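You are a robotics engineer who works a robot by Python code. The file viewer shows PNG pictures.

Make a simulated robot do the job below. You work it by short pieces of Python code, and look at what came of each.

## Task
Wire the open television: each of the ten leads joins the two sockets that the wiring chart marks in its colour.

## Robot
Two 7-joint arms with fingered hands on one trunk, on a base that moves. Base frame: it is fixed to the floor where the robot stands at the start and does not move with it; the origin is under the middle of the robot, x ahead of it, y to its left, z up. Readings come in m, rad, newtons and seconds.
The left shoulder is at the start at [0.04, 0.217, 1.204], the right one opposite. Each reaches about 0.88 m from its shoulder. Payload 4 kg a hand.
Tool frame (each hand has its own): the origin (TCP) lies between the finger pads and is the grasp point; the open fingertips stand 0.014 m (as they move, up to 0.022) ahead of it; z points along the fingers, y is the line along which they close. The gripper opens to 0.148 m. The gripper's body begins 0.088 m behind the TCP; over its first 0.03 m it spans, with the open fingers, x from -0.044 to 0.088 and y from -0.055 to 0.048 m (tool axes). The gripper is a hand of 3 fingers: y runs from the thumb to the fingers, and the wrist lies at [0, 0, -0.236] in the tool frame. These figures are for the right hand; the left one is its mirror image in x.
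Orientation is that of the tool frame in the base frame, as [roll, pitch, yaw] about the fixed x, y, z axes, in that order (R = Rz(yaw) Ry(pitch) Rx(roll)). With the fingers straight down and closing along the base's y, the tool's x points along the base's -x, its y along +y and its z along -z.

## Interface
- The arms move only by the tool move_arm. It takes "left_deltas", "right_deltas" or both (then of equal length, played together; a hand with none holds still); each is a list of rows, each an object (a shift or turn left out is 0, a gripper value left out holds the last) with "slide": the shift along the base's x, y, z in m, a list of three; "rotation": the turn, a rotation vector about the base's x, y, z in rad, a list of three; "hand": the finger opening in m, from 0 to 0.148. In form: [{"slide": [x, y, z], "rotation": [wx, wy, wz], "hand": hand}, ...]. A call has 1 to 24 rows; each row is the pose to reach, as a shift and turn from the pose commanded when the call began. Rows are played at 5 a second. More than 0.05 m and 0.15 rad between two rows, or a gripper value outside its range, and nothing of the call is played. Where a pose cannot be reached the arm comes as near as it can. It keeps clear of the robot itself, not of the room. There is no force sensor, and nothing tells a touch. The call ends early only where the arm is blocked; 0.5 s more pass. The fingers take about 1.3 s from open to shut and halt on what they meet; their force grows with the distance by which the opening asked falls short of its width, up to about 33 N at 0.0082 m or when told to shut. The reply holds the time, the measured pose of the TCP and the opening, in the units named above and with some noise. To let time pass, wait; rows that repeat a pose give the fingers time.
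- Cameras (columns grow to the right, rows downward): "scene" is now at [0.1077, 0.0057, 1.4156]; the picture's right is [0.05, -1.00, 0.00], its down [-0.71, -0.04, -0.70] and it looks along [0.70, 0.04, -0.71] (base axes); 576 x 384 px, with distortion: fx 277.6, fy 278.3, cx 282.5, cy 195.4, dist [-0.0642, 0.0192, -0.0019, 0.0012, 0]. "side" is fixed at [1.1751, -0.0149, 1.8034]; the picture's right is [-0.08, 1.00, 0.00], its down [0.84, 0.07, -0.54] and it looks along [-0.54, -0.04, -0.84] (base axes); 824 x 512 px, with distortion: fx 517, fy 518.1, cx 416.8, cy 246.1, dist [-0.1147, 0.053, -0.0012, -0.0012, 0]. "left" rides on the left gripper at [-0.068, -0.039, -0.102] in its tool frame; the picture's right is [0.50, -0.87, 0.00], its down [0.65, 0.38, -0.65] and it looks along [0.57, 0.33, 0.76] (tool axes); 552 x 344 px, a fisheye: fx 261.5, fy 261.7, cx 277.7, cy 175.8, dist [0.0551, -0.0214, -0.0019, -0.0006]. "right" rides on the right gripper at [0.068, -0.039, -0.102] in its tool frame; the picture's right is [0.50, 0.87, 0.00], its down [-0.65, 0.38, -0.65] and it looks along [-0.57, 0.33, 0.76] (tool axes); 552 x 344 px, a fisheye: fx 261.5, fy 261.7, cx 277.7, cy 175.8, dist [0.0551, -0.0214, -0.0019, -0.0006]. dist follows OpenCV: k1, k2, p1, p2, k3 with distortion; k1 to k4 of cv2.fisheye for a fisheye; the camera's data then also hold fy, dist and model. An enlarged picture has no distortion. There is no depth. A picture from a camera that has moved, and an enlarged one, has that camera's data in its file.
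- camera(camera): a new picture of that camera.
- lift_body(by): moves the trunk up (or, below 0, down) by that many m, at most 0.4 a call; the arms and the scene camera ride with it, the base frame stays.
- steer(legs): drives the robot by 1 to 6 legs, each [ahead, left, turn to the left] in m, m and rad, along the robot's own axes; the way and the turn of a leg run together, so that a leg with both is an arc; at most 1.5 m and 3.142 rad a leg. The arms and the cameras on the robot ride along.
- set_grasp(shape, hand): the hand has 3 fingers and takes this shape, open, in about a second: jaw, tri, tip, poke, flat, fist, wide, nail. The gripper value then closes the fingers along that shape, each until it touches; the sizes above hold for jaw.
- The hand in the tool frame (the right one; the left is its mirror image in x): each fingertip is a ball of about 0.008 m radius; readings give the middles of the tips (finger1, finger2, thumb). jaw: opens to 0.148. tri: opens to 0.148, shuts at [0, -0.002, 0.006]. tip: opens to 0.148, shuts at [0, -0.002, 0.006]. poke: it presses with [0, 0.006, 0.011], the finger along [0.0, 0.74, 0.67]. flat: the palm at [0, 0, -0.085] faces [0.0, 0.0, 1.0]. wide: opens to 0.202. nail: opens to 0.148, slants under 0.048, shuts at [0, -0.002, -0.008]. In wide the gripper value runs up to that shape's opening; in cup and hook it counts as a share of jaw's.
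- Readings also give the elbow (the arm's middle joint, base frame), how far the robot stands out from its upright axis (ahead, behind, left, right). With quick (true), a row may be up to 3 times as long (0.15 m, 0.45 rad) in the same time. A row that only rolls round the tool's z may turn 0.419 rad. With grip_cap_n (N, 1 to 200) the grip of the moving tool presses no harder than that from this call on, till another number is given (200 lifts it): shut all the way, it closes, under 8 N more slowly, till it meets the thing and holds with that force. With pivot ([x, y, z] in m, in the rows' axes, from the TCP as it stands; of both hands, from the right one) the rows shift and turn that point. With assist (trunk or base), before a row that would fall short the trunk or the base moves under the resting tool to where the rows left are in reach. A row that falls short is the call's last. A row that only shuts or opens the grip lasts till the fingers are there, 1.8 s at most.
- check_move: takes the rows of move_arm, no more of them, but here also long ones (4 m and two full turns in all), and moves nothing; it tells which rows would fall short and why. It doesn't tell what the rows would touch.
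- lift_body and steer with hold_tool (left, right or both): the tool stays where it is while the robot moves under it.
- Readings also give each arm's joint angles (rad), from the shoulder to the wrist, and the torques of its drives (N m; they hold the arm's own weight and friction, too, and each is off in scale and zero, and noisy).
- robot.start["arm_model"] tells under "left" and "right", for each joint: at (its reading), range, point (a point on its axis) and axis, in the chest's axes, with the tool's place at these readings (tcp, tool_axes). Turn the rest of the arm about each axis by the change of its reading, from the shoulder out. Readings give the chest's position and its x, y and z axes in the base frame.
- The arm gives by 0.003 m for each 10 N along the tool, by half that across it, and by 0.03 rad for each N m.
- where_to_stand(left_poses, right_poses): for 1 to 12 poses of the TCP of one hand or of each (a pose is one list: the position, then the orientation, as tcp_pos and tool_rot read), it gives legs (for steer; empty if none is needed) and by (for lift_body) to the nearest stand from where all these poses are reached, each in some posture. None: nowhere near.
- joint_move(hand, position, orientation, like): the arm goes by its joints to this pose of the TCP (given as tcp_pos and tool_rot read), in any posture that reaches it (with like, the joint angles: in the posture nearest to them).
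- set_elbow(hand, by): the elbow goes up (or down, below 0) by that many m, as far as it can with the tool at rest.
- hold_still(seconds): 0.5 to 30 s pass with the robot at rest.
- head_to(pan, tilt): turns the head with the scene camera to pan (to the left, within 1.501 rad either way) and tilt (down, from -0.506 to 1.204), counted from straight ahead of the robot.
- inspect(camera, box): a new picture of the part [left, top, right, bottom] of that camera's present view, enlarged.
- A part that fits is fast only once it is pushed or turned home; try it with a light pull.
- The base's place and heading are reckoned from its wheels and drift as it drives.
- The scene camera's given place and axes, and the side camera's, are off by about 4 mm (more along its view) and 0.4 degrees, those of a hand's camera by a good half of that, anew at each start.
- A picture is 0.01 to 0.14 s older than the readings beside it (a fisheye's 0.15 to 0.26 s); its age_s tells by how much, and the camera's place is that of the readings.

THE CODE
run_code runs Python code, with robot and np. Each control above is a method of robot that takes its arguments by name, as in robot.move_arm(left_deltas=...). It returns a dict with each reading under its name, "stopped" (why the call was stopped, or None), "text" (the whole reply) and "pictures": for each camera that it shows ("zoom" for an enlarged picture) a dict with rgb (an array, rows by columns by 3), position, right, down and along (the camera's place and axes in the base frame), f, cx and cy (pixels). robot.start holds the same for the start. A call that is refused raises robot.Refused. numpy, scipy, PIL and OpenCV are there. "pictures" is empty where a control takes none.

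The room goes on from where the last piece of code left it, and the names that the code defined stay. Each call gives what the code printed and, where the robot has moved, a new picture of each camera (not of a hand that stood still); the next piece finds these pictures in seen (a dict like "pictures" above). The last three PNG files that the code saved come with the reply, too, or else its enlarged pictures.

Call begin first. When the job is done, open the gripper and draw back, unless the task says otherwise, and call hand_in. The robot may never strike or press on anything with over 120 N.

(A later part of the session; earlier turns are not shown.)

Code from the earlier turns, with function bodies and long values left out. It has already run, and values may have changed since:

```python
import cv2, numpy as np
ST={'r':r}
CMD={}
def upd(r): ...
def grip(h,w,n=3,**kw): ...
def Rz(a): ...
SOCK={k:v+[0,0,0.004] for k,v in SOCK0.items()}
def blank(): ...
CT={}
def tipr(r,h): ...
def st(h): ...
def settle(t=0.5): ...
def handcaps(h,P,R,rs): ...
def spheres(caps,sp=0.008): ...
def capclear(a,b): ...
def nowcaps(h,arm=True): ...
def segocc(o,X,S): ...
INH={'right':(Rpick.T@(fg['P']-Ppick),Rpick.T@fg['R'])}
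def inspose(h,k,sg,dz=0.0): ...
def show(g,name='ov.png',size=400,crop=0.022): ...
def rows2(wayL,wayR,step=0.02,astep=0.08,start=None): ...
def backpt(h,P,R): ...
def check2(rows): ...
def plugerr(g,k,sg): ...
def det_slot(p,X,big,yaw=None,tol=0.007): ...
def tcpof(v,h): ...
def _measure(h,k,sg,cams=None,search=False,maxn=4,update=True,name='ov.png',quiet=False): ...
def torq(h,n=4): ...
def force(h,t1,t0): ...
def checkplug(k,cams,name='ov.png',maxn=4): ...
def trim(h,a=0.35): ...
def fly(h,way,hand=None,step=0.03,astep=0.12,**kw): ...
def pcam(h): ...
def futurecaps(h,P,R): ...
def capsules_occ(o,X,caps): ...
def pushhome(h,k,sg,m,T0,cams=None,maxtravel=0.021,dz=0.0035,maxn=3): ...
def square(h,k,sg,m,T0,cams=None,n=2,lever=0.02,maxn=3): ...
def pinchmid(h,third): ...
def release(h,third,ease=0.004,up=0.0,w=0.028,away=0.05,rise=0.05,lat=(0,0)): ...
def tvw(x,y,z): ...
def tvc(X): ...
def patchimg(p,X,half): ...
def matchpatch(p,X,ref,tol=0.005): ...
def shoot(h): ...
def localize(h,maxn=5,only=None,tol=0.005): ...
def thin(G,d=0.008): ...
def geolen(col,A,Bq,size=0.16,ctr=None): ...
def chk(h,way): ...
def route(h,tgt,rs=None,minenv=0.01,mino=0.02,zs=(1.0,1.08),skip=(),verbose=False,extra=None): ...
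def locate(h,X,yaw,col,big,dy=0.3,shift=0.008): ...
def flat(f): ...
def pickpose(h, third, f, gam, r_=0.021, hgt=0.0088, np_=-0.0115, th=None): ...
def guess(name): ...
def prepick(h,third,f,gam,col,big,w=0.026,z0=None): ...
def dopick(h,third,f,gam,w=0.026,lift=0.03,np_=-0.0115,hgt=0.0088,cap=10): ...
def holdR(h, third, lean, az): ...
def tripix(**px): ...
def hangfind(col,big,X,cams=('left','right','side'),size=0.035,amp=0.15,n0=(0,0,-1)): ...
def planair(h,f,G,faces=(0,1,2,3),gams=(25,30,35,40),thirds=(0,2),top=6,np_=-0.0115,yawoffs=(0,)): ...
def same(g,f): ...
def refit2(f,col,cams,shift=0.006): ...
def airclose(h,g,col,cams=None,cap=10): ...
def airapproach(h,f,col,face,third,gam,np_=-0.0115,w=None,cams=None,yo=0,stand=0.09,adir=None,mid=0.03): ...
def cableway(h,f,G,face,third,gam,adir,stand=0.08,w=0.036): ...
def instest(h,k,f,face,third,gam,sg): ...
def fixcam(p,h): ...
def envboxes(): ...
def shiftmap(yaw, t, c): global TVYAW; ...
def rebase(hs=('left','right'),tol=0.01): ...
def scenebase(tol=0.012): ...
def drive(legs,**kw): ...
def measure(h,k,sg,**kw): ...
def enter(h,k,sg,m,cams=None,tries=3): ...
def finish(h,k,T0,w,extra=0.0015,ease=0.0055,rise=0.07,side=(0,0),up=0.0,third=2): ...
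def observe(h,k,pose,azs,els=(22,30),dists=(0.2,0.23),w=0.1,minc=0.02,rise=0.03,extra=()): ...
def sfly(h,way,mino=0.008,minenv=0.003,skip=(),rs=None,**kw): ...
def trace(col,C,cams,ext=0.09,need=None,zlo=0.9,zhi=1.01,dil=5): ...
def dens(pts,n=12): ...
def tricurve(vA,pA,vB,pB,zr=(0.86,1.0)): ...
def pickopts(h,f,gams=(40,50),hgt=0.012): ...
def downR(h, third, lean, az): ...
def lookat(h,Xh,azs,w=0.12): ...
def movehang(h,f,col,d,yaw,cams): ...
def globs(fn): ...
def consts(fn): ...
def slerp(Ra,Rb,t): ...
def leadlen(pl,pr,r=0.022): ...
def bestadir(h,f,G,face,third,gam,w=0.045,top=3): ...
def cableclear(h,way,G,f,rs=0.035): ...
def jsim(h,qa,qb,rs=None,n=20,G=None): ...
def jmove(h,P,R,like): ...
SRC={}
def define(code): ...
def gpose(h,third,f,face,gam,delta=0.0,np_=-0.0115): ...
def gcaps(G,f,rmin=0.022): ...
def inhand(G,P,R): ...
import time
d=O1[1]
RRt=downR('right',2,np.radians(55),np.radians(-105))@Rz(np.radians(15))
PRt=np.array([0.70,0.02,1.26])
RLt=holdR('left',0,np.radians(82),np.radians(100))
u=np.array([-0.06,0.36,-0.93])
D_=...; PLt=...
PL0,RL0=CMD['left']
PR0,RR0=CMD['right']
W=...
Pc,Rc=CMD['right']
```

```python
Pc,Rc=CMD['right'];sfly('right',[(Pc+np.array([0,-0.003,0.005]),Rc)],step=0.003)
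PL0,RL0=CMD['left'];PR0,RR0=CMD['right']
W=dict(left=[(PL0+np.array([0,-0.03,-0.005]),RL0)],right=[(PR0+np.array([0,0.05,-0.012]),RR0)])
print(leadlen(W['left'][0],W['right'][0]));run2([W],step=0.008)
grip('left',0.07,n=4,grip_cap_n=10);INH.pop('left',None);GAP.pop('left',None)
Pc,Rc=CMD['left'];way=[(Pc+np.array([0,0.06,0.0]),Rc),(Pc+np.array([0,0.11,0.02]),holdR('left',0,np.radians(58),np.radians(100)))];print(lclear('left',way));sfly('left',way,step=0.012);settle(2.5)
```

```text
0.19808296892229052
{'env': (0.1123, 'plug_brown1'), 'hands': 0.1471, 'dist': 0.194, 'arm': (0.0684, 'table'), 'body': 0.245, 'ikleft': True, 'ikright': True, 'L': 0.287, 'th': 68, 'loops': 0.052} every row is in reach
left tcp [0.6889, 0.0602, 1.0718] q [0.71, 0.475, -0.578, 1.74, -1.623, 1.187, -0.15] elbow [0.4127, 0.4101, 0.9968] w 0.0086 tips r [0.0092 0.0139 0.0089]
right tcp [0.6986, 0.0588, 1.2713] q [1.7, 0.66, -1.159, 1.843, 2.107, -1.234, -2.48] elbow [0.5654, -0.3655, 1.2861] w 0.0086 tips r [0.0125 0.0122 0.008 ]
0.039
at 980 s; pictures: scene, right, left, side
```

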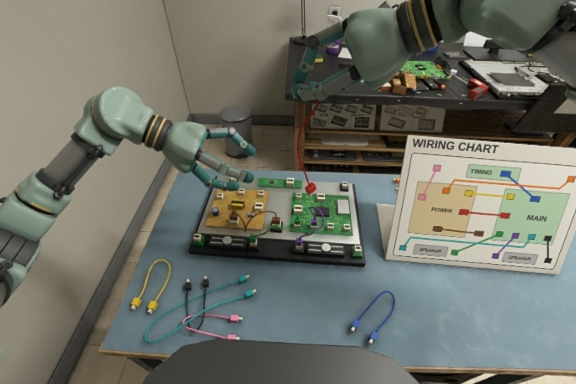

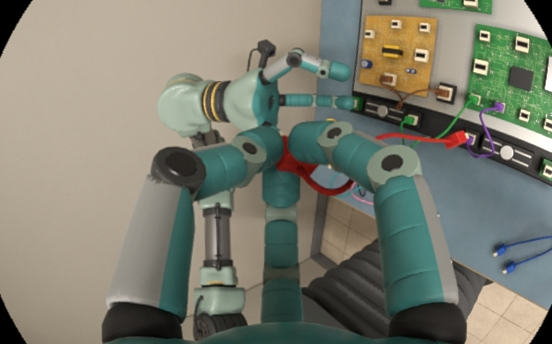

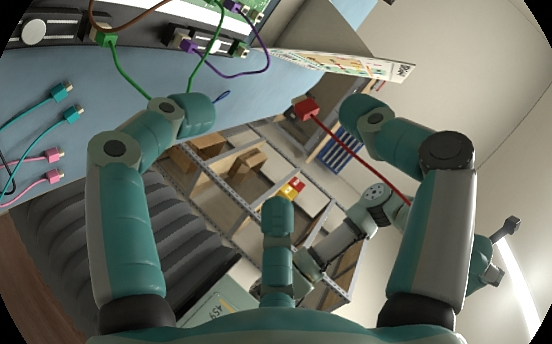

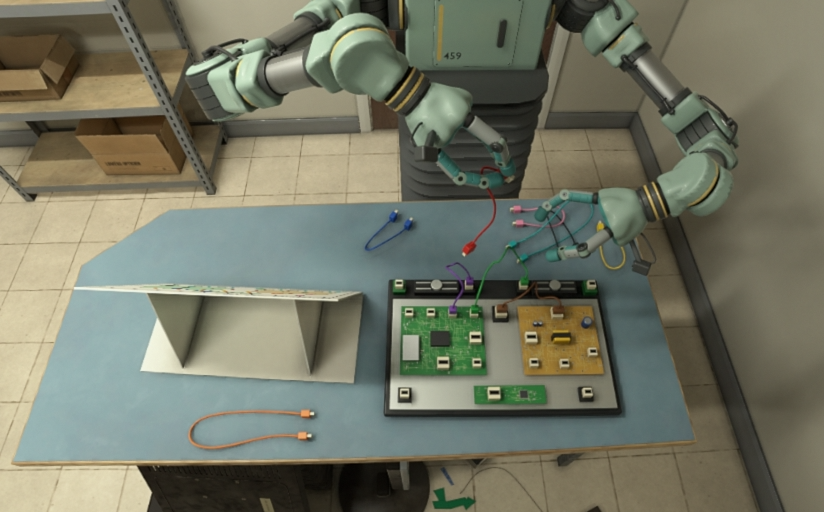

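```python
X=tripix(side=(469,247),scene=(310,188),left=(306,108))
ff=hangfind('red',True,X,cams=('left','side','scene'),amp=0.6,n0=(0.2,-0.5,-0.85))
G=hangline('red',ff,('left','side','scene'))
O1=plan2('left',ff,G,'red1',-86,gams=(4,10,16,22),dls=(-10,0,10),yaws=(0,-20),spots=((0.68,0.04),),partner='red2',top=10)
```

```text
tri [0.6935 0.0341 1.0596] [2.  1.1 1.8]
P [0.695  0.0321 1.0516] n [ 0.1442 -0.2535 -0.9565] w [-0.7051  0.6519 -0.279 ] inl 296/365 rms 0.057 [ 0.261   0.752   0.2795 -0.6636 -0.4714  0.1126  0.4018 -0.281  -0.3899]
lead [(-2, 4, 15), (-3, 9, 32), (-2, 18, 57), (0, 26, 80), (1, 31, 104), (2, 30, 128)]
face 0 third 2 g22 d0 yaw -20 spot (0.68, 0.04) gap 2 az 94 cab 0.014 oth 0.056 mg 0.34 0 2 [-2.4  1.9  2.6] [-2.   1.8 -1.3]
face 0 third 2 g22 d10 yaw -20 spot (0.68, 0.04) gap 2 az 96 cab 0.012 oth 0.063 mg 0.39 0 2 [-2.2  1.9  2.5] [-2.1  1.7 -1.1]
face 0 third 2 g22 d0 yaw 0 spot (0.68, 0.04) gap 2 az 94 cab 0.014 oth 0.056 mg 0.06 0 2 [-2.8  2.1  2.9] [-2.   1.8 -1.3]
face 0 third 2 g22 d-10 yaw 0 spot (0.68, 0.04) gap 2 az 92 cab 0.010 oth 0.055 mg 0.22 2 0 [-2.5  1.4 -2.6] [-2.6  2.2 -1.7]
face 0 third 2 g22 d-10 yaw -20 spot (0.68, 0.04) gap 2 az 92 cab 0.010 oth 0.055 mg 0.22 0 2 [-2.6  1.9  2.6] [-2.   1.9 -1.5]
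{'cable': 84, 'ik2': 20, 'ik': 5}
at 980 s; pictures: ov.png
```

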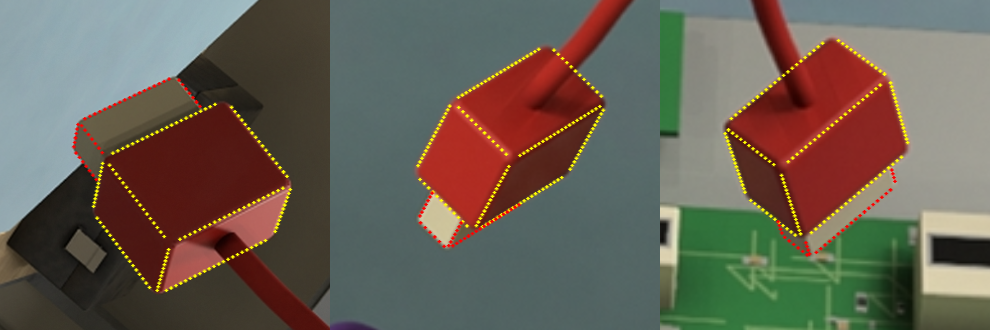

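```python
define('''
def airgrab(h,d,col,cams=None):
    cams=cams or (h,'side');o=OTHER[h]
    if not moveholder(o,d,col,None): return None
    f=refit2(d['f'],col,cams+('scene',),shift=0.008);G=d['G']+(f['P']-d['f']['P'])
    if f['inl']<0.6*f['n']: show(f,size=330);print('poor fit');return None
    if not tostand(h,d,f,G): return None
    f=refit2(f,col,cams,shift=0.006);show(f,size=330)
    if f['inl']<0.7*f['n']: print('poor fit');return None
    globals()['ff']=f
    return grab(h,d,f,col,cams)
''')
d=O1[0];gL=airgrab('left',d,'red')
```

```text
holder every row is in reach 0.1504 (0.2333, 'chart') lead to other hand 0.083
P [0.6818 0.0335 1.0518] n [ 0.0678 -0.3086 -0.9488] w [-0.4442  0.8421 -0.3057] inl 283/337 rms 0.059 [ 0.2  0.2  0.1 -0.5 -0.2  0.1  0.3 -0.  -0.3]
1 lead 0.04 loops 0.041 True (0.1088, 'plug_green2') 0.1047 (0.1373, 'table') True
left tcp [0.6494, 0.0983, 1.0498] q [0.958, 0.501, -0.691, 2.049, -2.417, 1.901, 2.557] elbow [0.4622, 0.4202, 1.0619] w 0.0404 tips r [0.0276 0.0277 0.0282]
P [0.6803 0.0343 1.0514] n [ 0.0693 -0.3128 -0.9473] w [-0.4461  0.8396 -0.3099] inl 173/198 rms 0.057 [ 0.4  0.6  0.1 -0.4 -0.6 -0.1]
P [0.6806 0.0342 1.0524] n [ 0.0538 -0.3038 -0.9512] w [-0.4446  0.8457 -0.2952] inl 196/226 rms 0.049 [ 0.2  0.5  0.1 -0.2 -0.5 -0.1]
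P [0.6795 0.0334 1.0517] n [ 0.0549 -0.3035 -0.9513] w [-0.4462  0.8448 -0.2953] inl 210/241 rms 0.051 [-0.3 -0.3  0.3  0.3  0.3 -0.3]
err tool mm [-0.4  0.7  0.8] rot 0.1
0.0083
P [0.6816 0.0318 1.0542] n [ 0.1136 -0.4238 -0.8986] w [-0.4128  0.8026 -0.4307] inl 119/148 rms 0.061 [-0.1527 -0.4125  0.3293  0.2156  0.3861 -0.2441]
z in plug [-0.0096 -0.2354  0.9719] tips [[8.7, 3.7, -11.0], [-13.2, 3.1, -10.9], [-1.1, 14.3, -9.0]]
left tcp [0.677, 0.0459, 1.0631] q [1.054, 0.358, -0.768, 1.916, -2.473, 1.906, 2.592] elbow [0.4967, 0.3752, 1.0835] w 0.0083 tips r [0.0109 0.0132 0.0061]
at 1002 s; pictures: scene, right, left, side, ov.png
```

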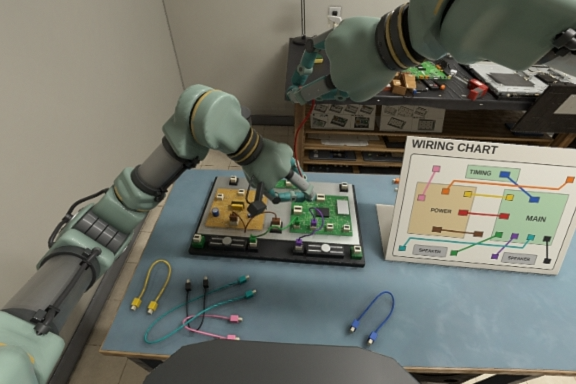

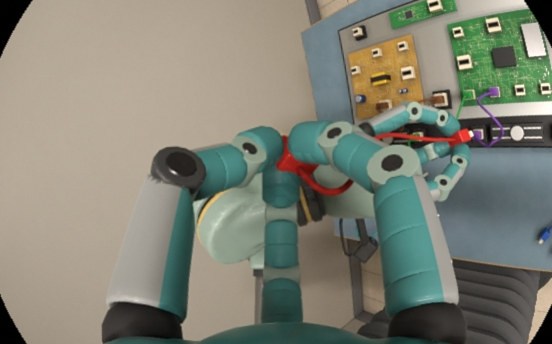

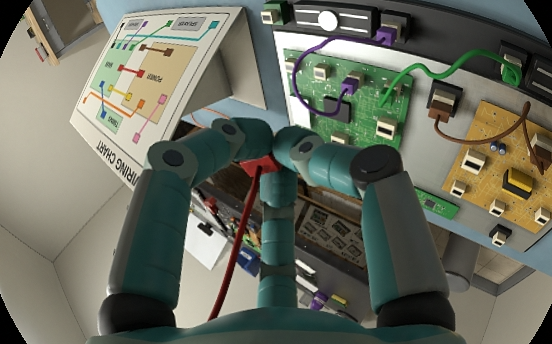

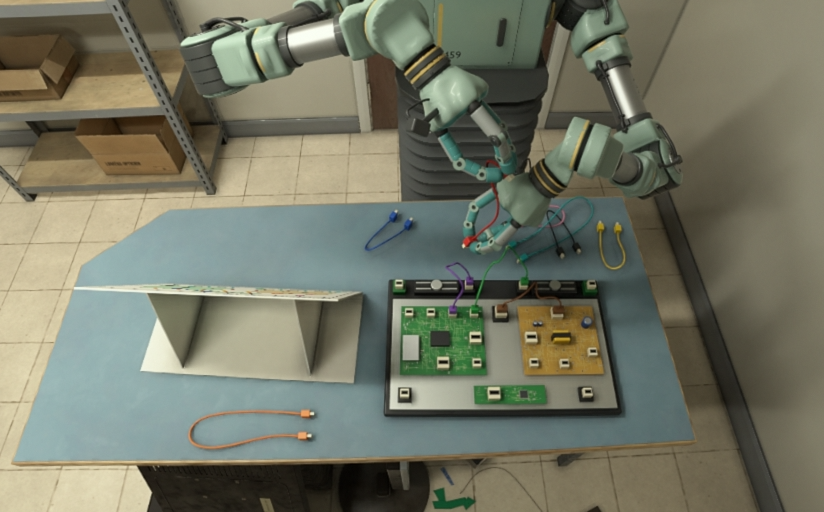

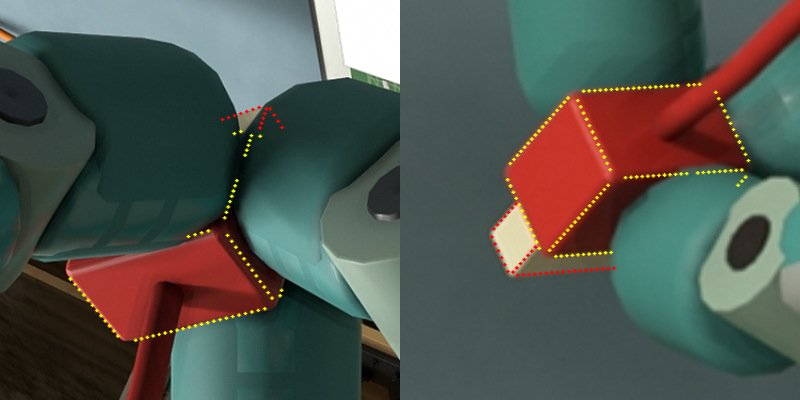

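```python
define('''
def insinfo(h,k):
    for sg in (1,-1):
        P,R=inspose(h,k,sg,0.0);t=R@fdirs(h)[THIRD[h]];g=R@gapdir(h,GAP[h]);S=[q for q in iksols(h,P,R,False) if np.sign(q[5])==np.sign(ST['r'][h+'_joint angles'][5]) and elbowz(h,q)[2]>1.1]
        print(h,k,'sg',sg,'third az %d gap az %d'%(np.degrees(np.arctan2(t[1],t[0])),np.degrees(np.arctan2(g[1],g[0]))),envclear(handcaps(h,P,R,tipr(ST['r'],h)),skip=(k,)),loopclear(h,P,R),(S[0].round(2),round(margin(h,S[0]),2)) if S else None)
''')
insinfo('left','red1');insinfo('right','red2')
for c in handcaps('left',*inspose('left','red1',1,0.0),tipr(ST['r'],'left'))[6:9]: print(tvc(c[0]).round(),tvc(c[1]).round(),c[2])
z=robot.inspect(camera='left',box=[440,130,550,230])
```

```text
left red1 sg 1 third az 95 gap az -84 (-0.0029, 'trafo') {'green': 0.076, 'purple': 0.119, 'brown': 0.021} (array([ 1.51,  0.36, -1.8 ,  1.1 , -1.71,  1.37,  1.86]), 0.76)
left red1 sg -1 third az -84 gap az 95 (0.0094, 'power') {'green': 0.061, 'purple': 0.079, 'brown': 0.022} (array([ 1.52,  0.05, -1.86,  0.9 , -2.15,  1.8 , -1.27]), 0.45)
right red2 sg 1 third az 94 gap az -85 (0.0103, 'main') {'green': 0.02, 'purple': 0.022, 'brown': 0.045} (array([ 1.52, -0.28, -2.11,  0.46,  2.39, -1.8 ,  2.88]), 0.12)
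right red2 sg -1 third az -85 gap az 94 (0.0103, 'main') {'green': 0.02, 'purple': 0.024, 'brown': 0.053} (array([ 1.55,  0.22, -1.89,  1.09,  2.24, -1.25, -0.43]), 0.62)
[117.  72. 903.] [116.  95. 911.] 0.0085
[116.  95. 911.] [115. 119. 936.] 0.009
[115. 119. 936.] [115. 125. 987.] 0.011
at 1002 s; pictures: 2624_zoom.png
```

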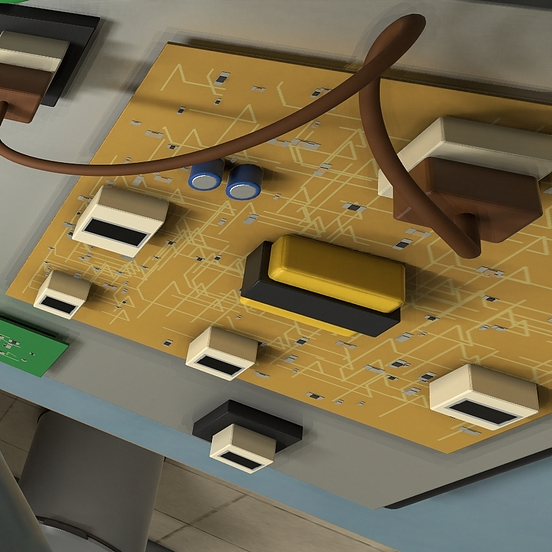

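```python
k='red1';sg=-1
Pi,Ri=inspose('left',k,sg,0.016)
H=planhold('right',k,(Pi,Ri),N=30000,azr=(140,300),zr=(0.96,1.06),Lmax=0.235,thmax=2.5,pref=inspose('right','red2',-1,0.016)[1],top=6)
```

```text
no holder of 778
at 1002 s; pictures: none, as the robot has not moved
```

```python
s=SRC['planhold']
s=s.replace("thmax=2.0,q0=None):","thmax=2.0,q0=None,qo=None,nmax=1500):").replace("qo,ok=ik(o,*poseo,np.array(ST['r'][o+'_joint angles']));oc=oc+armcaps(o,qo)","qo,ok=ik(o,*poseo,np.array(ST['r'][o+'_joint angles']) if qo is None else qo);oc=oc+armcaps(o,qo);why={}\n    def no(x): why[x]=why.get(x,0)+1")
s=s.replace("cand[:400]","cand[:nmax]").replace("        if envclear(hc,B=B)[0]<minenv or capclear(hc,oc)<0.02 or (LC and capclear(hc,LC)<0.008): continue\n        qs,ok=ikpath(h,mkrows(*CMD[h],[(P,R)],step=0.1,astep=0.3),q=q0.copy())\n        if not ok: continue\n        q=qs[-1];ac=armcaps(h,q)",
"        if capclear(hc,oc)<0.02: no('other');continue\n        if LC and capclear(hc,LC)<0.008: no('loops');continue\n        if envclear(hc,B=B)[0]<minenv: no('env');continue\n        q=None\n        for lg in (False,True):\n            if q is None and abs(rollof(CMD[h][1],R,lg))<4.2: q=armok(h,[(CMD[h][0]+(P-CMD[h][0])*t,rotpath(CMD[h][1],R,t,lg)) for t in (0.33,0.66,1)],q0=q0)\n        if q is None: no('ik');continue\n        ac=armcaps(h,q)")
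s=s.replace("capclear(ac,oc)<0.03: continue","capclear(ac,oc)<0.03: no('arm');continue").replace("print('no holder of',len(cand))","print('no holder of',len(cand),why)")
define(s)
qL=np.array([1.52,0.05,-1.86,0.9,-2.15,1.8,-1.27])
H=planhold('right',k,(Pi,Ri),N=30000,azr=(140,300),zr=(0.96,1.06),Lmax=0.235,thmax=2.5,pref=inspose('right','red2',-1,0.016)[1],top=6,qo=qL)
```

```text
Traceback (most recent call last):
  File "code202", line 8, in <module>
    H=planhold('right',k,(Pi,Ri),N=30000,azr=(140,300),zr=(0.96,1.06),Lmax=0.235,thmax=2.5,pref=inspose('right','red2',-1,0.016)[1],top=6,qo=qL)
KeyError: 'left'
at 1002 s; pictures: none, as the robot has not moved
```

```python
SRC['planhold']=SRC['planhold'].replace('GAP={}\n','');GAP.update(left=2,right=2);print(THIRD)
H=planhold('right',k,(Pi,Ri),N=30000,azr=(140,300),zr=(0.96,1.06),Lmax=0.235,thmax=2.5,pref=inspose('right','red2',-1,0.016)[1],top=6,qo=qL)
```

```text
{'right': 2, 'left': 2}
hold [  8.  33. 961.] [ 0.9  -0.02 -0.44] vis 0.0080 el 13 dist 0.23 L 0.224 th 95 rot 87 [ 0.99 -0.03 -1.59  1.87  1.03 -2.71  2.32]
hold [ 42. 103. 990.] [ 0.92  0.12 -0.38] vis 0.0080 el 20 dist 0.23 L 0.221 th 111 rot 85 [ 0.96 -0.13 -1.46  1.7   0.56 -2.23  1.81]
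hold [ 11.  71. 974.] [ 0.91  0.05 -0.4 ] vis 0.0077 el 19 dist 0.24 L 0.225 th 89 rot 100 [ 0.9  -0.09 -1.49  1.81  0.7  -2.49  2.36]
hold [ 16.  35. 982.] [ 0.74  0.23 -0.63] vis 0.0051 el 21 dist 0.25 L 0.229 th 91 rot 49 [ 1.3   0.13 -1.65  2.03  1.1  -2.09  1.13]
hold [ 29.  92. 982.] [ 0.84  0.18 -0.52] vis 0.0067 el 22 dist 0.24 L 0.213 th 98 rot 80 [ 1.03 -0.05 -1.46  1.82  0.8  -2.23  1.91]
hold [ 24.  41. 992.] [ 0.83  0.07 -0.55] vis 0.0048 el 22 dist 0.24 L 0.220 th 88 rot 57 [ 1.39 -0.01 -1.77  1.92  1.28 -2.33  1.42]
at 1002 s; pictures: none, as the robot has not moved
```

```python
define('''
def plan_pair(tg,longs=None,N=250,seed=0,Lmax=0.25,lift=0.05,skip=(),top=2,final=0.025):
    """tg: target poses of both; ends `final` above them"""
    rng=np.random.default_rng(seed);HS=('left','right');up=np.array([0,0,1.]);B=envboxes();LC=loopcaps();rs={h:tipr(ST['r'],h) for h in HS}
    both=all(h in INH for h in HS);L0=leadlen2(CMD['left'],CMD['right'])[0] if both else 0
    if longs is None:
        longs={}
        for h in HS:
            for lg in (False,True):
                if h not in longs and armok(h,[(CMD[h][0]+(tg[h][0]+up*lift-CMD[h][0])*t,rotpath(CMD[h][1],tg[h][1],t,lg)) for t in (0.25,0.5,0.75,1)]) is not None: longs[h]=lg
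            longs.setdefault(h,False)
    print('rolls',{h:int(np.degrees(rollof(CMD[h][1],tg[h][1],longs[h]))) for h in HS},longs)
    def build(x):
        W={}
        for j,h in enumerate(HS):
            P0,R0=CMD[h];P1,R1=tg[h];w=[]
            for i,t in enumerate((0.25,0.5,0.75)):
                w.append((P0+(P1+up*lift-P0)*t+x[j,i,:3],rotpath(R0,R1,float(np.clip(t+x[j,i,3]*5,0,1)),longs[h])))
            W[h]=w+[(P1+up*lift,R1),(P1+up*final,R1)]
        return W
    def cost(x):
        W=build(x);rows=rows2(W['left'],W['right'],step=0.03,astep=0.3);c=0;inf={}
        H={h:[handcaps(h,*r[h],rs[h]) for r in rows] for h in HS}
        hh=min(capclear(a,b) for a,b in zip(H['left'],H['right']));c+=max(0,0.025-hh)*100;inf['hands']=round(hh,3)
        if both:
            LL=np.array([leadlen2(r['left'],r['right']) for r in rows]);lim=np.maximum(Lmax,L0-0.008*np.arange(len(rows)));c+=max(0,(LL[:,0]-lim).max())*100+0.5*max(0,LL[:,1].max()-2.2);inf['L']=LL[2:,0].max().round(3);inf['th']=int(np.degrees(LL[:,1].max()))
        lo=min(capclear(a,LC) for h in HS for a in H[h]);c+=max(0,0.015-lo)*100;inf['loops']=round(lo,3)
        zl=min(r[h][0][2] for r in rows[:-2] for h in HS);c+=max(0,0.97-zl)*30
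        c+=np.abs(x).sum()*0.3
        if c<best[0]:
            ac={}
            for h in HS:
                q0=np.array(ST['r'][h+'_joint angles']);qs,ok=ikpath(h,[r[h] for r in rows],q=q0.copy())
                if not ok: c+=3+3*(1-len(qs)/len(rows));inf[h]='noik';continue
                qs=np.array(qs);m=min(margin(h,q) for q in qs[2:]);c+=max(0,0.12-m)*8+max(0,0.45-np.abs(qs[:,5]).min())*4;ac[h]=[armcaps(h,q) for q in qs];inf[h]=round(m,2)
            if len(ac)==2:
                aa=min(capclear(a+ha,b+hb) for a,b,ha,hb in list(zip(ac['left'],ac['right'],H['left'],H['right']))[::2]);c+=max(0,0.025-aa)*60;inf['arms']=round(aa,3)
        return c,W,inf
    x=np.zeros((2,3,4));best=[1e9];best=list(cost(x))+[x]
    for i in range(N):
        if best[0]<0.25+np.abs(best[3]).sum()*0.3 and i>20: break
        x=best[3].copy();sg_=rng.choice([0.01,0.025,0.05]);j=rng.integers(2)
        if rng.random()<0.5: x[j]+=rng.normal(size=4)*sg_*np.array([0.8,1,0.8])[:,None]
        else: x[j,rng.integers(3)]+=rng.normal(size=4)*sg_
        c=cost(x)
        if c[0]<best[0]: best=list(c)+[x]
    print('cost %.2f'%best[0],best[2],i);return best[1]
''')
t0=time.time();Ph,Rh=H[5]
W=plan_pair(dict(left=(Pi,Ri),right=(Ph,Rh)),N=400);print(time.time()-t0)
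for h in W: print(h,[w[0].round(3).tolist() for w in W[h]])
```

```text
rolls {'left': 203, 'right': 116} {'left': True, 'right': False}
cost 0.29 {'hands': 0.024, 'L': np.float64(0.248), 'th': 118, 'loops': 0.038, 'left': 0.46, 'right': 0.17, 'arms': 0.024} 37
8.628567934036255
left [[0.722, 0.073, 1.037], [0.745, 0.102, 1.021], [0.791, 0.115, 1.044], [0.776, 0.159, 0.976], [0.776, 0.159, 0.951]]
right [[0.657, 0.059, 1.195], [0.644, 0.098, 1.161], [0.671, 0.119, 1.088], [0.687, 0.144, 1.042], [0.687, 0.144, 1.017]]
at 1002 s; pictures: none, as the robot has not moved
```

```python
print(run2([W],step=0.012,astep=0.08))
```

```text
{'env': (0.0397, 'red1'), 'hands': 0.0241, 'dist': 0.189, 'arm': (0.1545, 'table'), 'body': 0.074, 'ikleft': True, 'ikright': True, 'L': 0.248, 'th': 119, 'loops': 0.038} left hand would fall short: row 15, 16, 17 (row 15: joint 5, 7 at its end (1 is 
False
at 1002 s; pictures: scene, side
```

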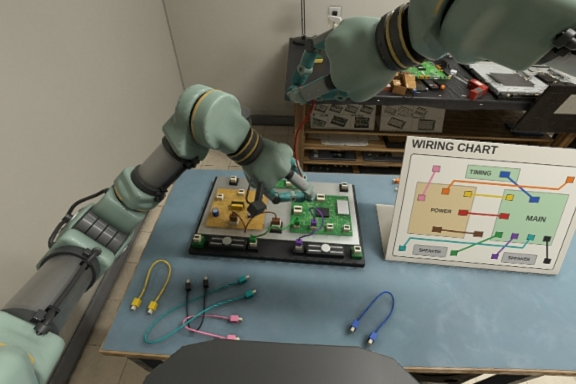

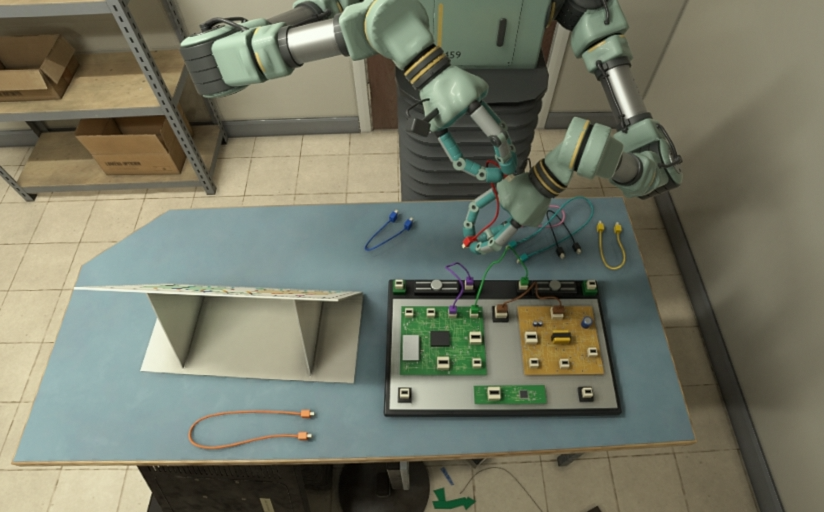

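```python
r=upd(robot.set_elbow(hand='left',by=0.14));st('left')
rows=rows2(W['left'],W['right'],step=0.012,astep=0.08);print(len(rows),check2(rows)[0]);print(chk('left',W['left']));blank()
```

```text
left tcp [0.6772, 0.0463, 1.0634] q [1.517, 0.567, -1.445, 1.916, -1.915, 1.155, 2.986] elbow [0.4996, 0.4368, 1.2242] w 0.0087 tips r [0.011  0.0132 0.0071]
64 left hand would fall short: row 15, 16, 17 (row 15: joint 5, 7 at its end (1 is at the shoulder); short by 0.005 m and 2.269 rad; another posture of the arm reaches the last pose; with assist the robot looks for a place from which the rows are in reach)
left hand would fall short: row 6, 7 (row 6: joint 5, 7 at its end (1 is at the shoulder); short by 0.015 m and 2.042 rad; another posture of the arm reaches the last pose; with assist the robot looks for a place from which the rows are in reach)
at 1004 s; pictures: scene, side, blank.png
```

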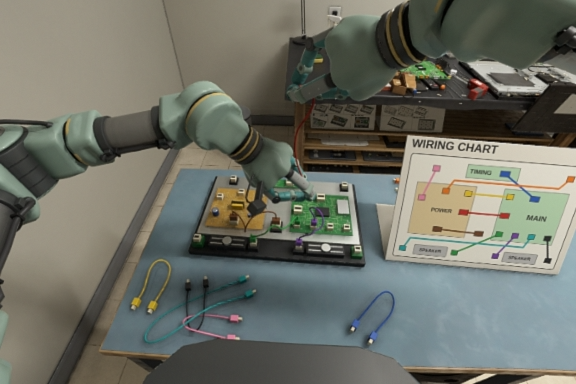

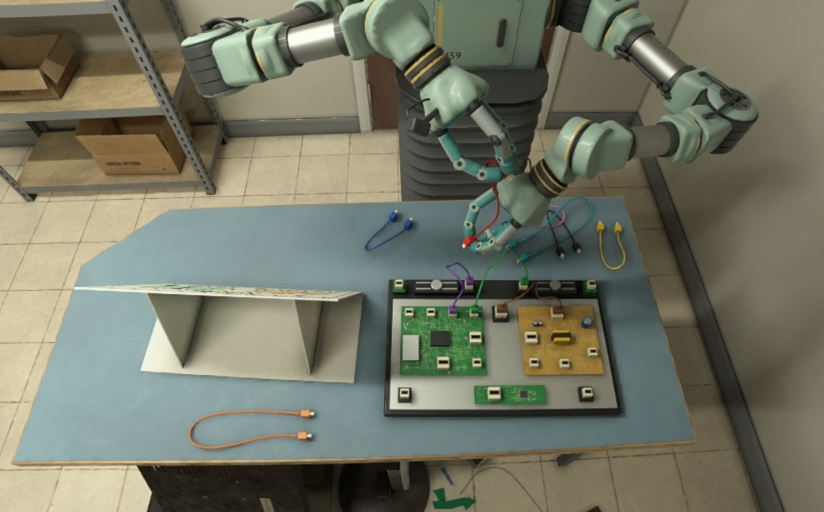

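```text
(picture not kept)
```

```python
define('''
def run2(Ws,hands=0.012,env=0.012,skip=(),loops=0.004,step=0.012,astep=0.08):
    for W in Ws[:4]:
        rows=rows2(W['left'],W['right'],step=step,astep=astep);e=ev(rows,skip=skip);print({k:v for k,v in e.items() if k[0]!='q'})
        if not(e['hands']>hands and e['env'][0]>env and e['arm'][0]>0.03 and e['loops']>loops): continue
        i=0
        while i<len(rows):
            j=i+1
            while j<len(rows) and j-i<60 and all(np.linalg.norm(logR(rows[j][h][1]@CMD[h][1].T))<2.5 for h in ('left','right')): j+=1
            c=check2(rows[i:j])[0]
            if not c.startswith('every'):
                print('rows',i,j,c)
                if i==0: break
                return False
            if not play2(rows[i:j]): return False
            i=j
        else:
            settle(0.5);st('left');st('right');return True
    return False
''')
print(run2([W]))
```

```text
{'env': (0.0395, 'red1'), 'hands': 0.0241, 'dist': 0.189, 'arm': (0.1658, 'chart'), 'body': 0.072, 'ikleft': True, 'ikright': True, 'L': 0.248, 'th': 119, 'loops': 0.038}
left tcp [0.776, 0.159, 0.951] q [1.705, 0.023, -2.135, 0.972, -1.778, 1.658, -1.211] elbow [0.5622, 0.2568, 1.2718] w 0.0069 tips r [0.0117 0.0129 0.0063]
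right tcp [0.687, 0.1436, 1.0146] q [1.511, -0.024, -1.822, 1.962, 1.379, -2.307, 1.501] elbow [0.6002, -0.1203, 1.212] w 0.008 tips r [0.0122 0.012  0.0073]
True
at 1020 s; pictures: scene, right, left, side
```

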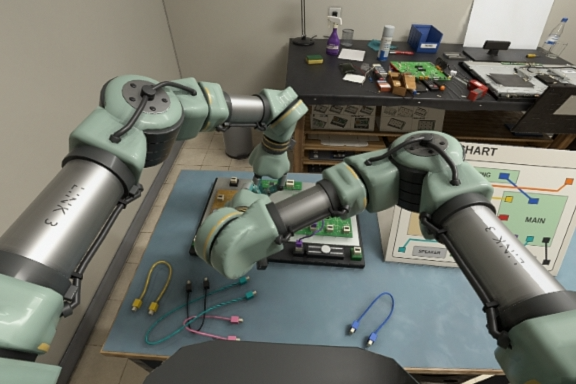

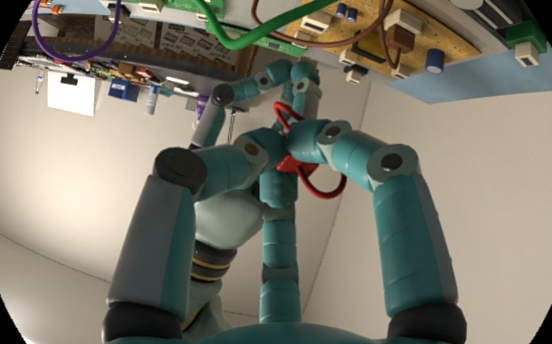

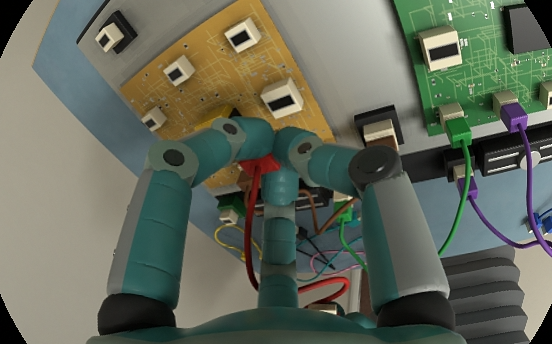

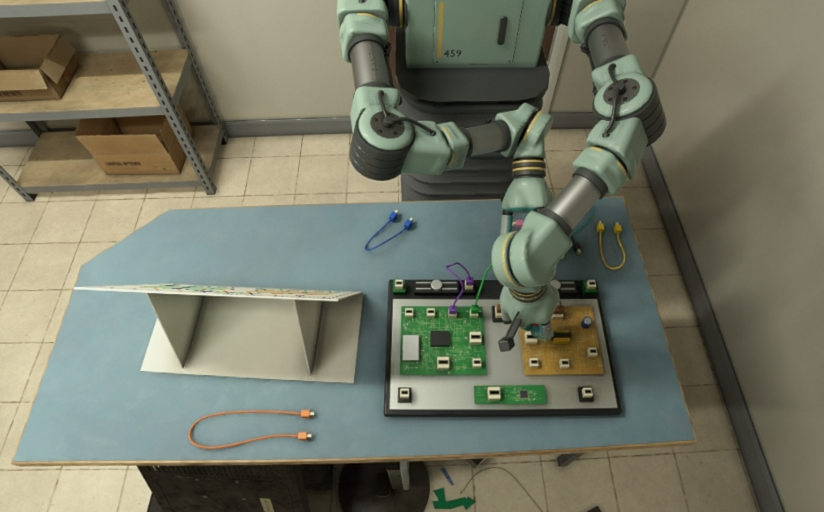

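```python
if run2([dict(left=[(Pi,Ri)],right=[(Ph,Rh)])],env=0.005,step=0.006):
    trim('left');m=measure('left',k,sg,search=True)
```

```text
{'env': (0.0148, 'red1'), 'hands': 0.0242, 'dist': 0.11, 'arm': (0.158, 'chart'), 'body': 0.062, 'ikleft': True, 'ikright': True, 'L': 0.22, 'th': 88, 'loops': 0.017}
left tcp [0.7766, 0.1578, 0.9264] q [1.658, 0.016, -2.14, 0.948, -1.791, 1.621, -1.196] elbow [0.564, 0.2529, 1.2552] w 0.0069 tips r [0.0117 0.0129 0.0052]
right tcp [0.6868, 0.1445, 0.9908] q [1.459, -0.026, -1.854, 1.936, 1.304, -2.279, 1.487] elbow [0.6, -0.1194, 1.192] w 0.008 tips r [0.0122 0.012  0.0073]
P [0.7745 0.1706 0.9111] n [ 0.047   0.0233 -0.9987] w [ 0.0492 -0.9986 -0.021 ] inl 58/66 rms 0.060 [ 0.0152  0.0662  0.0869 -0.0203 -0.0624 -0.0887]
tip [-1.79  2.35  7.34] rot [ 1.2 -2.8 -1.6] inl 58/66 offs 0.09 in hand [-1.45  1.76 -0.66] [ 1.1 -3.1 -1.5] creep 1.5 [4, 3]
at 1023 s; pictures: scene, right, left, side, ov.png
```

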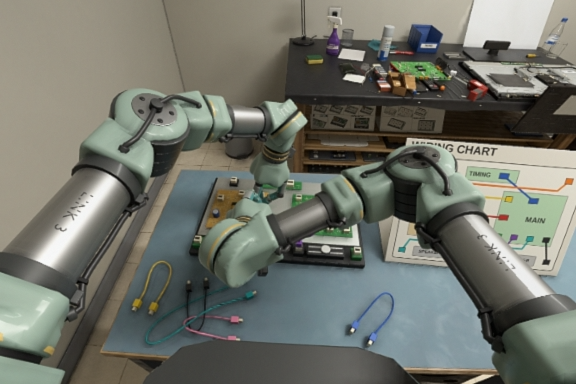

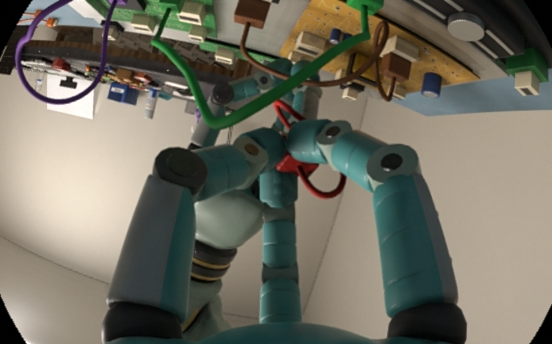

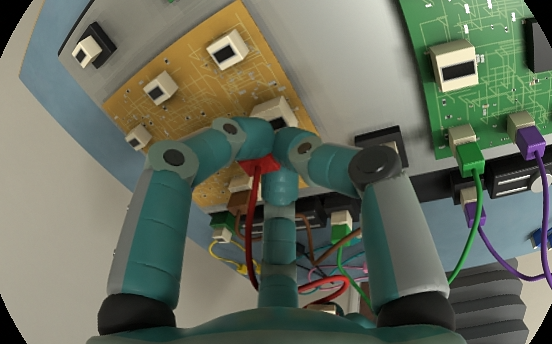

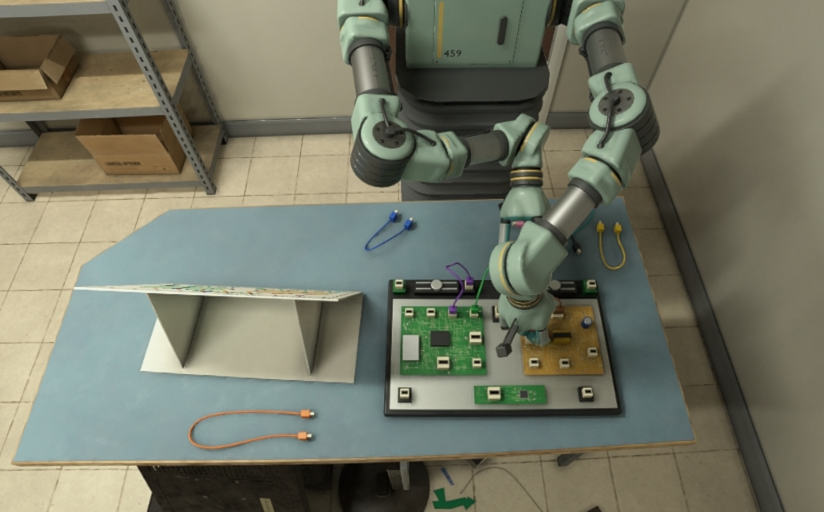

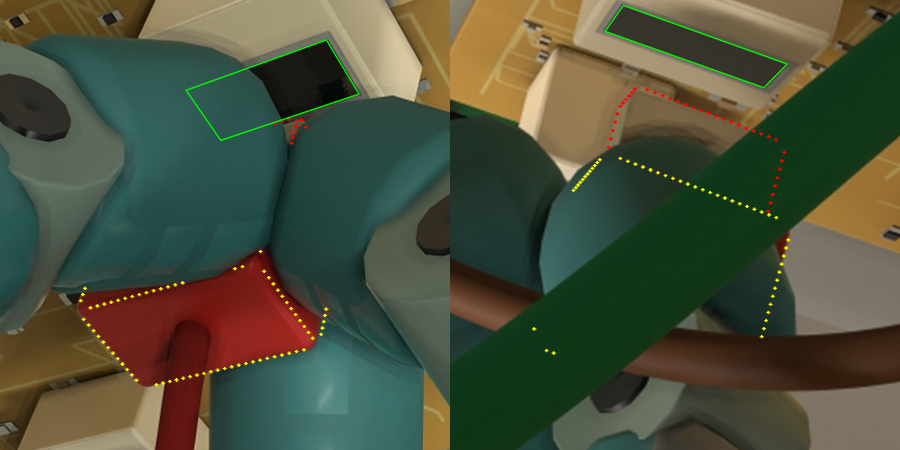

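```python
define('''
def sightclear(h,P,R,k,oc=None):
    C=P+R@CT[h][0];X=SOCK[k];S=spheres(loopcaps());out=9
    for dz in (0.0,0.008,0.016):
        t=X+np.array([0,0,dz]);d=t-C;L=np.linalg.norm(d);u=d/L;s=np.clip((S[:,:3]-C)@u,0.01,L);dist=np.linalg.norm(S[:,:3]-C-s[:,None]*u,axis=1)-0.002
        out=min(out,(dist*L/s).min())
    return out
''')
Pc,Rc=CMD['right'];oc=nowcaps('left');rs=tipr(ST['r'],'right');So=spheres(oc)
for dd in [(0,0,0),(0,-0.02,0),(0,-0.035,0),(0,-0.02,-0.008),(0,0,0.04),(0,0.03,0.03),(0,-0.02,0.05),(0,0.03,0)]:
  for ro in (0,-0.3,0.3):
    P=Pc+np.array(dd);R=Rc@Rz(ro);hc=handcaps('right',P,R,rs);C=P+R@CT['right'][0];v=(R@CT['right'][1]).T@(SOCK[k]-C)
    print(dd,ro,'sight %.3f'%sightclear('right',P,R,k),'occ %.4f'%segocc(C,SOCK[k]+np.array([0,0,0.006]),So),'other %.3f loops %.3f L %.3f'%(capclear(hc,oc),capclear(hc,loopcaps()),leadlen2(CMD['left'],(P,R))[0]),'v %.2f'%np.arctan2(v[1],v[2]),tvc(C).round())
```

```text
(0, 0, 0) 0 sight 0.001 occ 0.0061 other 0.025 loops 0.017 L 0.221 v -0.48 [-102.   15.  985.]
(0, 0, 0) -0.3 sight 0.000 occ 0.0054 other 0.025 loops 0.020 L 0.223 v -0.45 [-96.  -6. 994.]
(0, 0, 0) 0.3 sight 0.005 occ 0.0065 other 0.026 loops 0.004 L 0.219 v -0.51 [-104.   38.  982.]
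(0, -0.02, 0) 0 sight 0.005 occ 0.0062 other 0.029 loops 0.018 L 0.224 v -0.45 [-103.   -5.  985.]
(0, -0.02, 0) -0.3 sight 0.002 occ 0.0057 other 0.032 loops 0.004 L 0.227 v -0.40 [-98. -26. 994.]
(0, -0.02, 0) 0.3 sight -0.000 occ 0.0065 other 0.027 loops 0.013 L 0.224 v -0.50 [-106.   18.  982.]
(0, -0.035, 0) 0 sight 0.005 occ 0.0064 other 0.030 loops 0.006 L 0.230 v -0.43 [-105.  -20.  985.]
(0, -0.035, 0) -0.3 sight -0.002 occ 0.0061 other 0.033 loops -0.007 L 0.232 v -0.37 [-99. -41. 994.]
(0, -0.035, 0) 0.3 sight 0.006 occ 0.0065 other 0.029 loops 0.017 L 0.230 v -0.50 [-107.    3.  982.]
(0, -0.02, -0.008) 0 sight 0.008 occ 0.0068 other 0.032 loops 0.013 L 0.221 v -0.42 [-103.   -5.  977.]
(0, -0.02, -0.008) -0.3 sight 0.002 occ 0.0063 other 0.032 loops -0.000 L 0.224 v -0.37 [-98. -26. 986.]
(0, -0.02, -0.008) 0.3 sight 0.009 occ 0.0071 other 0.030 loops 0.007 L 0.220 v -0.47 [-106.   18.  974.]
(0, 0, 0.04) 0 sight 0.001 occ 0.0031 other 0.025 loops 0.052 L 0.243 v -0.62 [-102.   15. 1025.]
(0, 0, 0.04) -0.3 sight -0.001 occ 0.0024 other 0.025 loops 0.045 L 0.242 v -0.57 [ -96.   -6. 1034.]
(0, 0, 0.04) 0.3 sight 0.001 occ 0.0036 other 0.025 loops 0.043 L 0.246 v -0.65 [-104.   38. 1022.]
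(0, 0.03, 0.03) 0 sight -0.000 occ 0.0040 other 0.009 loops 0.047 L 0.240 v -0.63 [-100.   45. 1015.]
(0, 0.03, 0.03) -0.3 sight 0.001 occ 0.0029 other 0.009 loops 0.059 L 0.240 v -0.61 [ -94.   24. 1024.]
(0, 0.03, 0.03) 0.3 sight 0.002 occ 0.0048 other 0.009 loops 0.039 L 0.241 v -0.62 [-102.   68. 1012.]
(0, -0.02, 0.05) 0 sight 0.001 occ 0.0026 other 0.025 loops 0.052 L 0.252 v -0.63 [-103.   -5. 1035.]
(0, -0.02, 0.05) -0.3 sight 0.003 occ 0.0022 other 0.026 loops 0.043 L 0.250 v -0.56 [ -98.  -26. 1044.]
(0, -0.02, 0.05) 0.3 sight 0.001 occ 0.0028 other 0.024 loops 0.053 L 0.256 v -0.68 [-106.   18. 1032.]
(0, 0.03, 0) 0 sight 0.001 occ 0.0062 other 0.026 loops 0.021 L 0.224 v -0.52 [-100.   45.  985.]
(0, 0.03, 0) -0.3 sight 0.001 occ 0.0052 other 0.026 loops 0.032 L 0.227 v -0.52 [-94.  24. 994.]
(0, 0.03, 0) 0.3 sight 0.001 occ 0.0069 other 0.024 loops 0.013 L 0.221 v -0.51 [-102.   68.  982.]
at 1023 s; pictures: none, as the robot has not moved
```

```python
sfly('right',[(Pc+np.array([0,-0.022,-0.007]),Rc)],step=0.006);settle(0.6);m=measure('left',k,sg,search=True)
```

```text
P [0.7742 0.1705 0.9114] n [ 0.0171 -0.0044 -1.    ] w [ 0.0726 -0.9973  0.0054] inl 85/94 rms 0.057 [-0.0054 -0.0035 -0.0176  0.0053  0.0039  0.018 ]
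tip [-2.29  2.03  7.65] rot [-0.3 -1.  -0.3] inl 85/94 offs 0.02 in hand [-0.27 -0.04  0.17] [-1.5  1.8  1.3] creep 1.6 [4, 1]
at 1026 s; pictures: scene, right, side, ov.png
```

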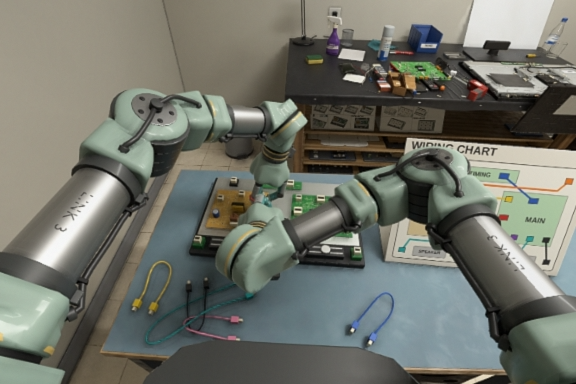

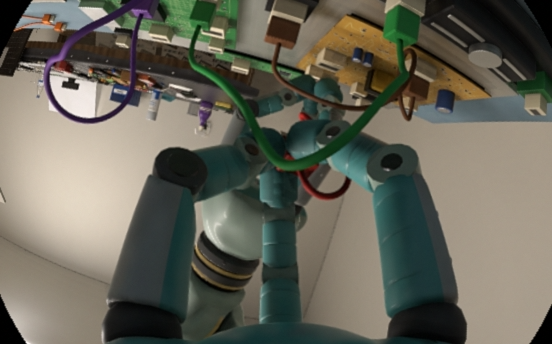

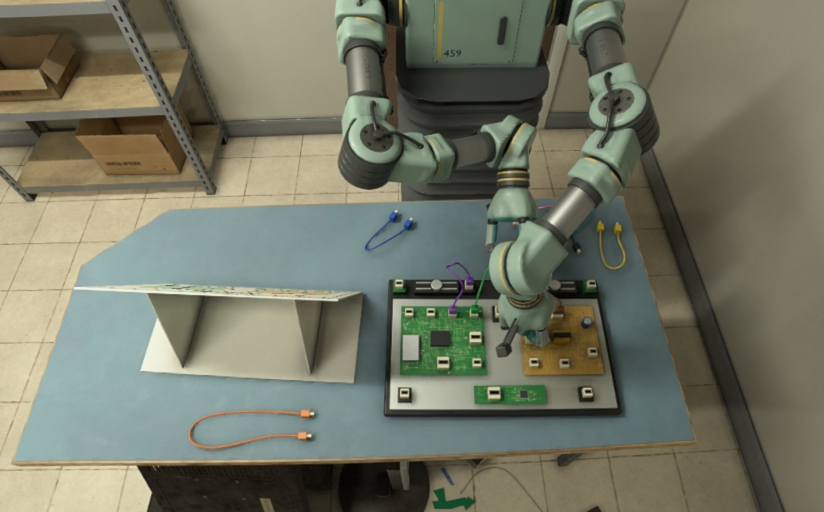

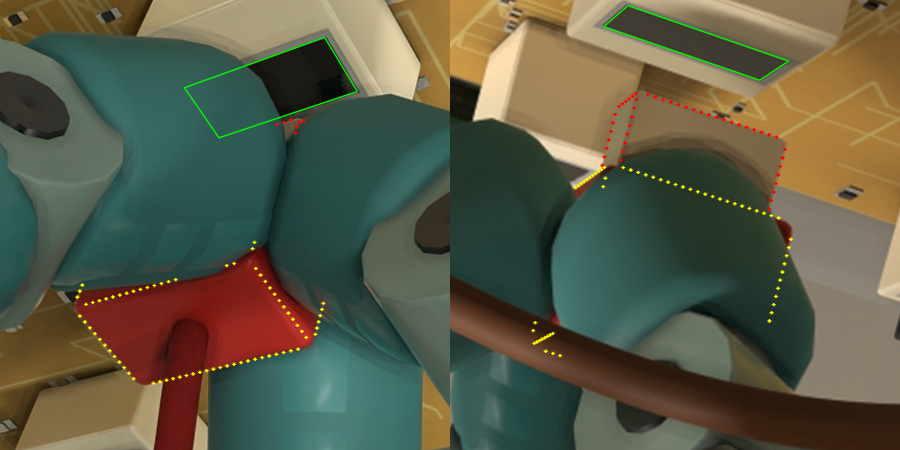

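```python
m,T0,ok=enter('left',k,sg,m);print(ok)
```

```text
tip [-0.06  0.05  3.11] rot [ 0.1 -0.3  0.3] inl 84/91 offs 0.02 in hand [-0.03  0.01 -0.02] [-0.   0.1 -0. ] creep 2.0 [4, 1]
tip [ 0.2   0.24 -1.55] rot [ 1.6 -0.7  0.4] inl 54/62 offs 0.11 in hand [ 0.29 -0.13  0.64] [ 1.5 -0.3  0.1] creep 2.0 [4, 0]
  F [-0.  -0.2  3.3]
entered
True
at 1033 s; pictures: scene, left, side, ov.png
```

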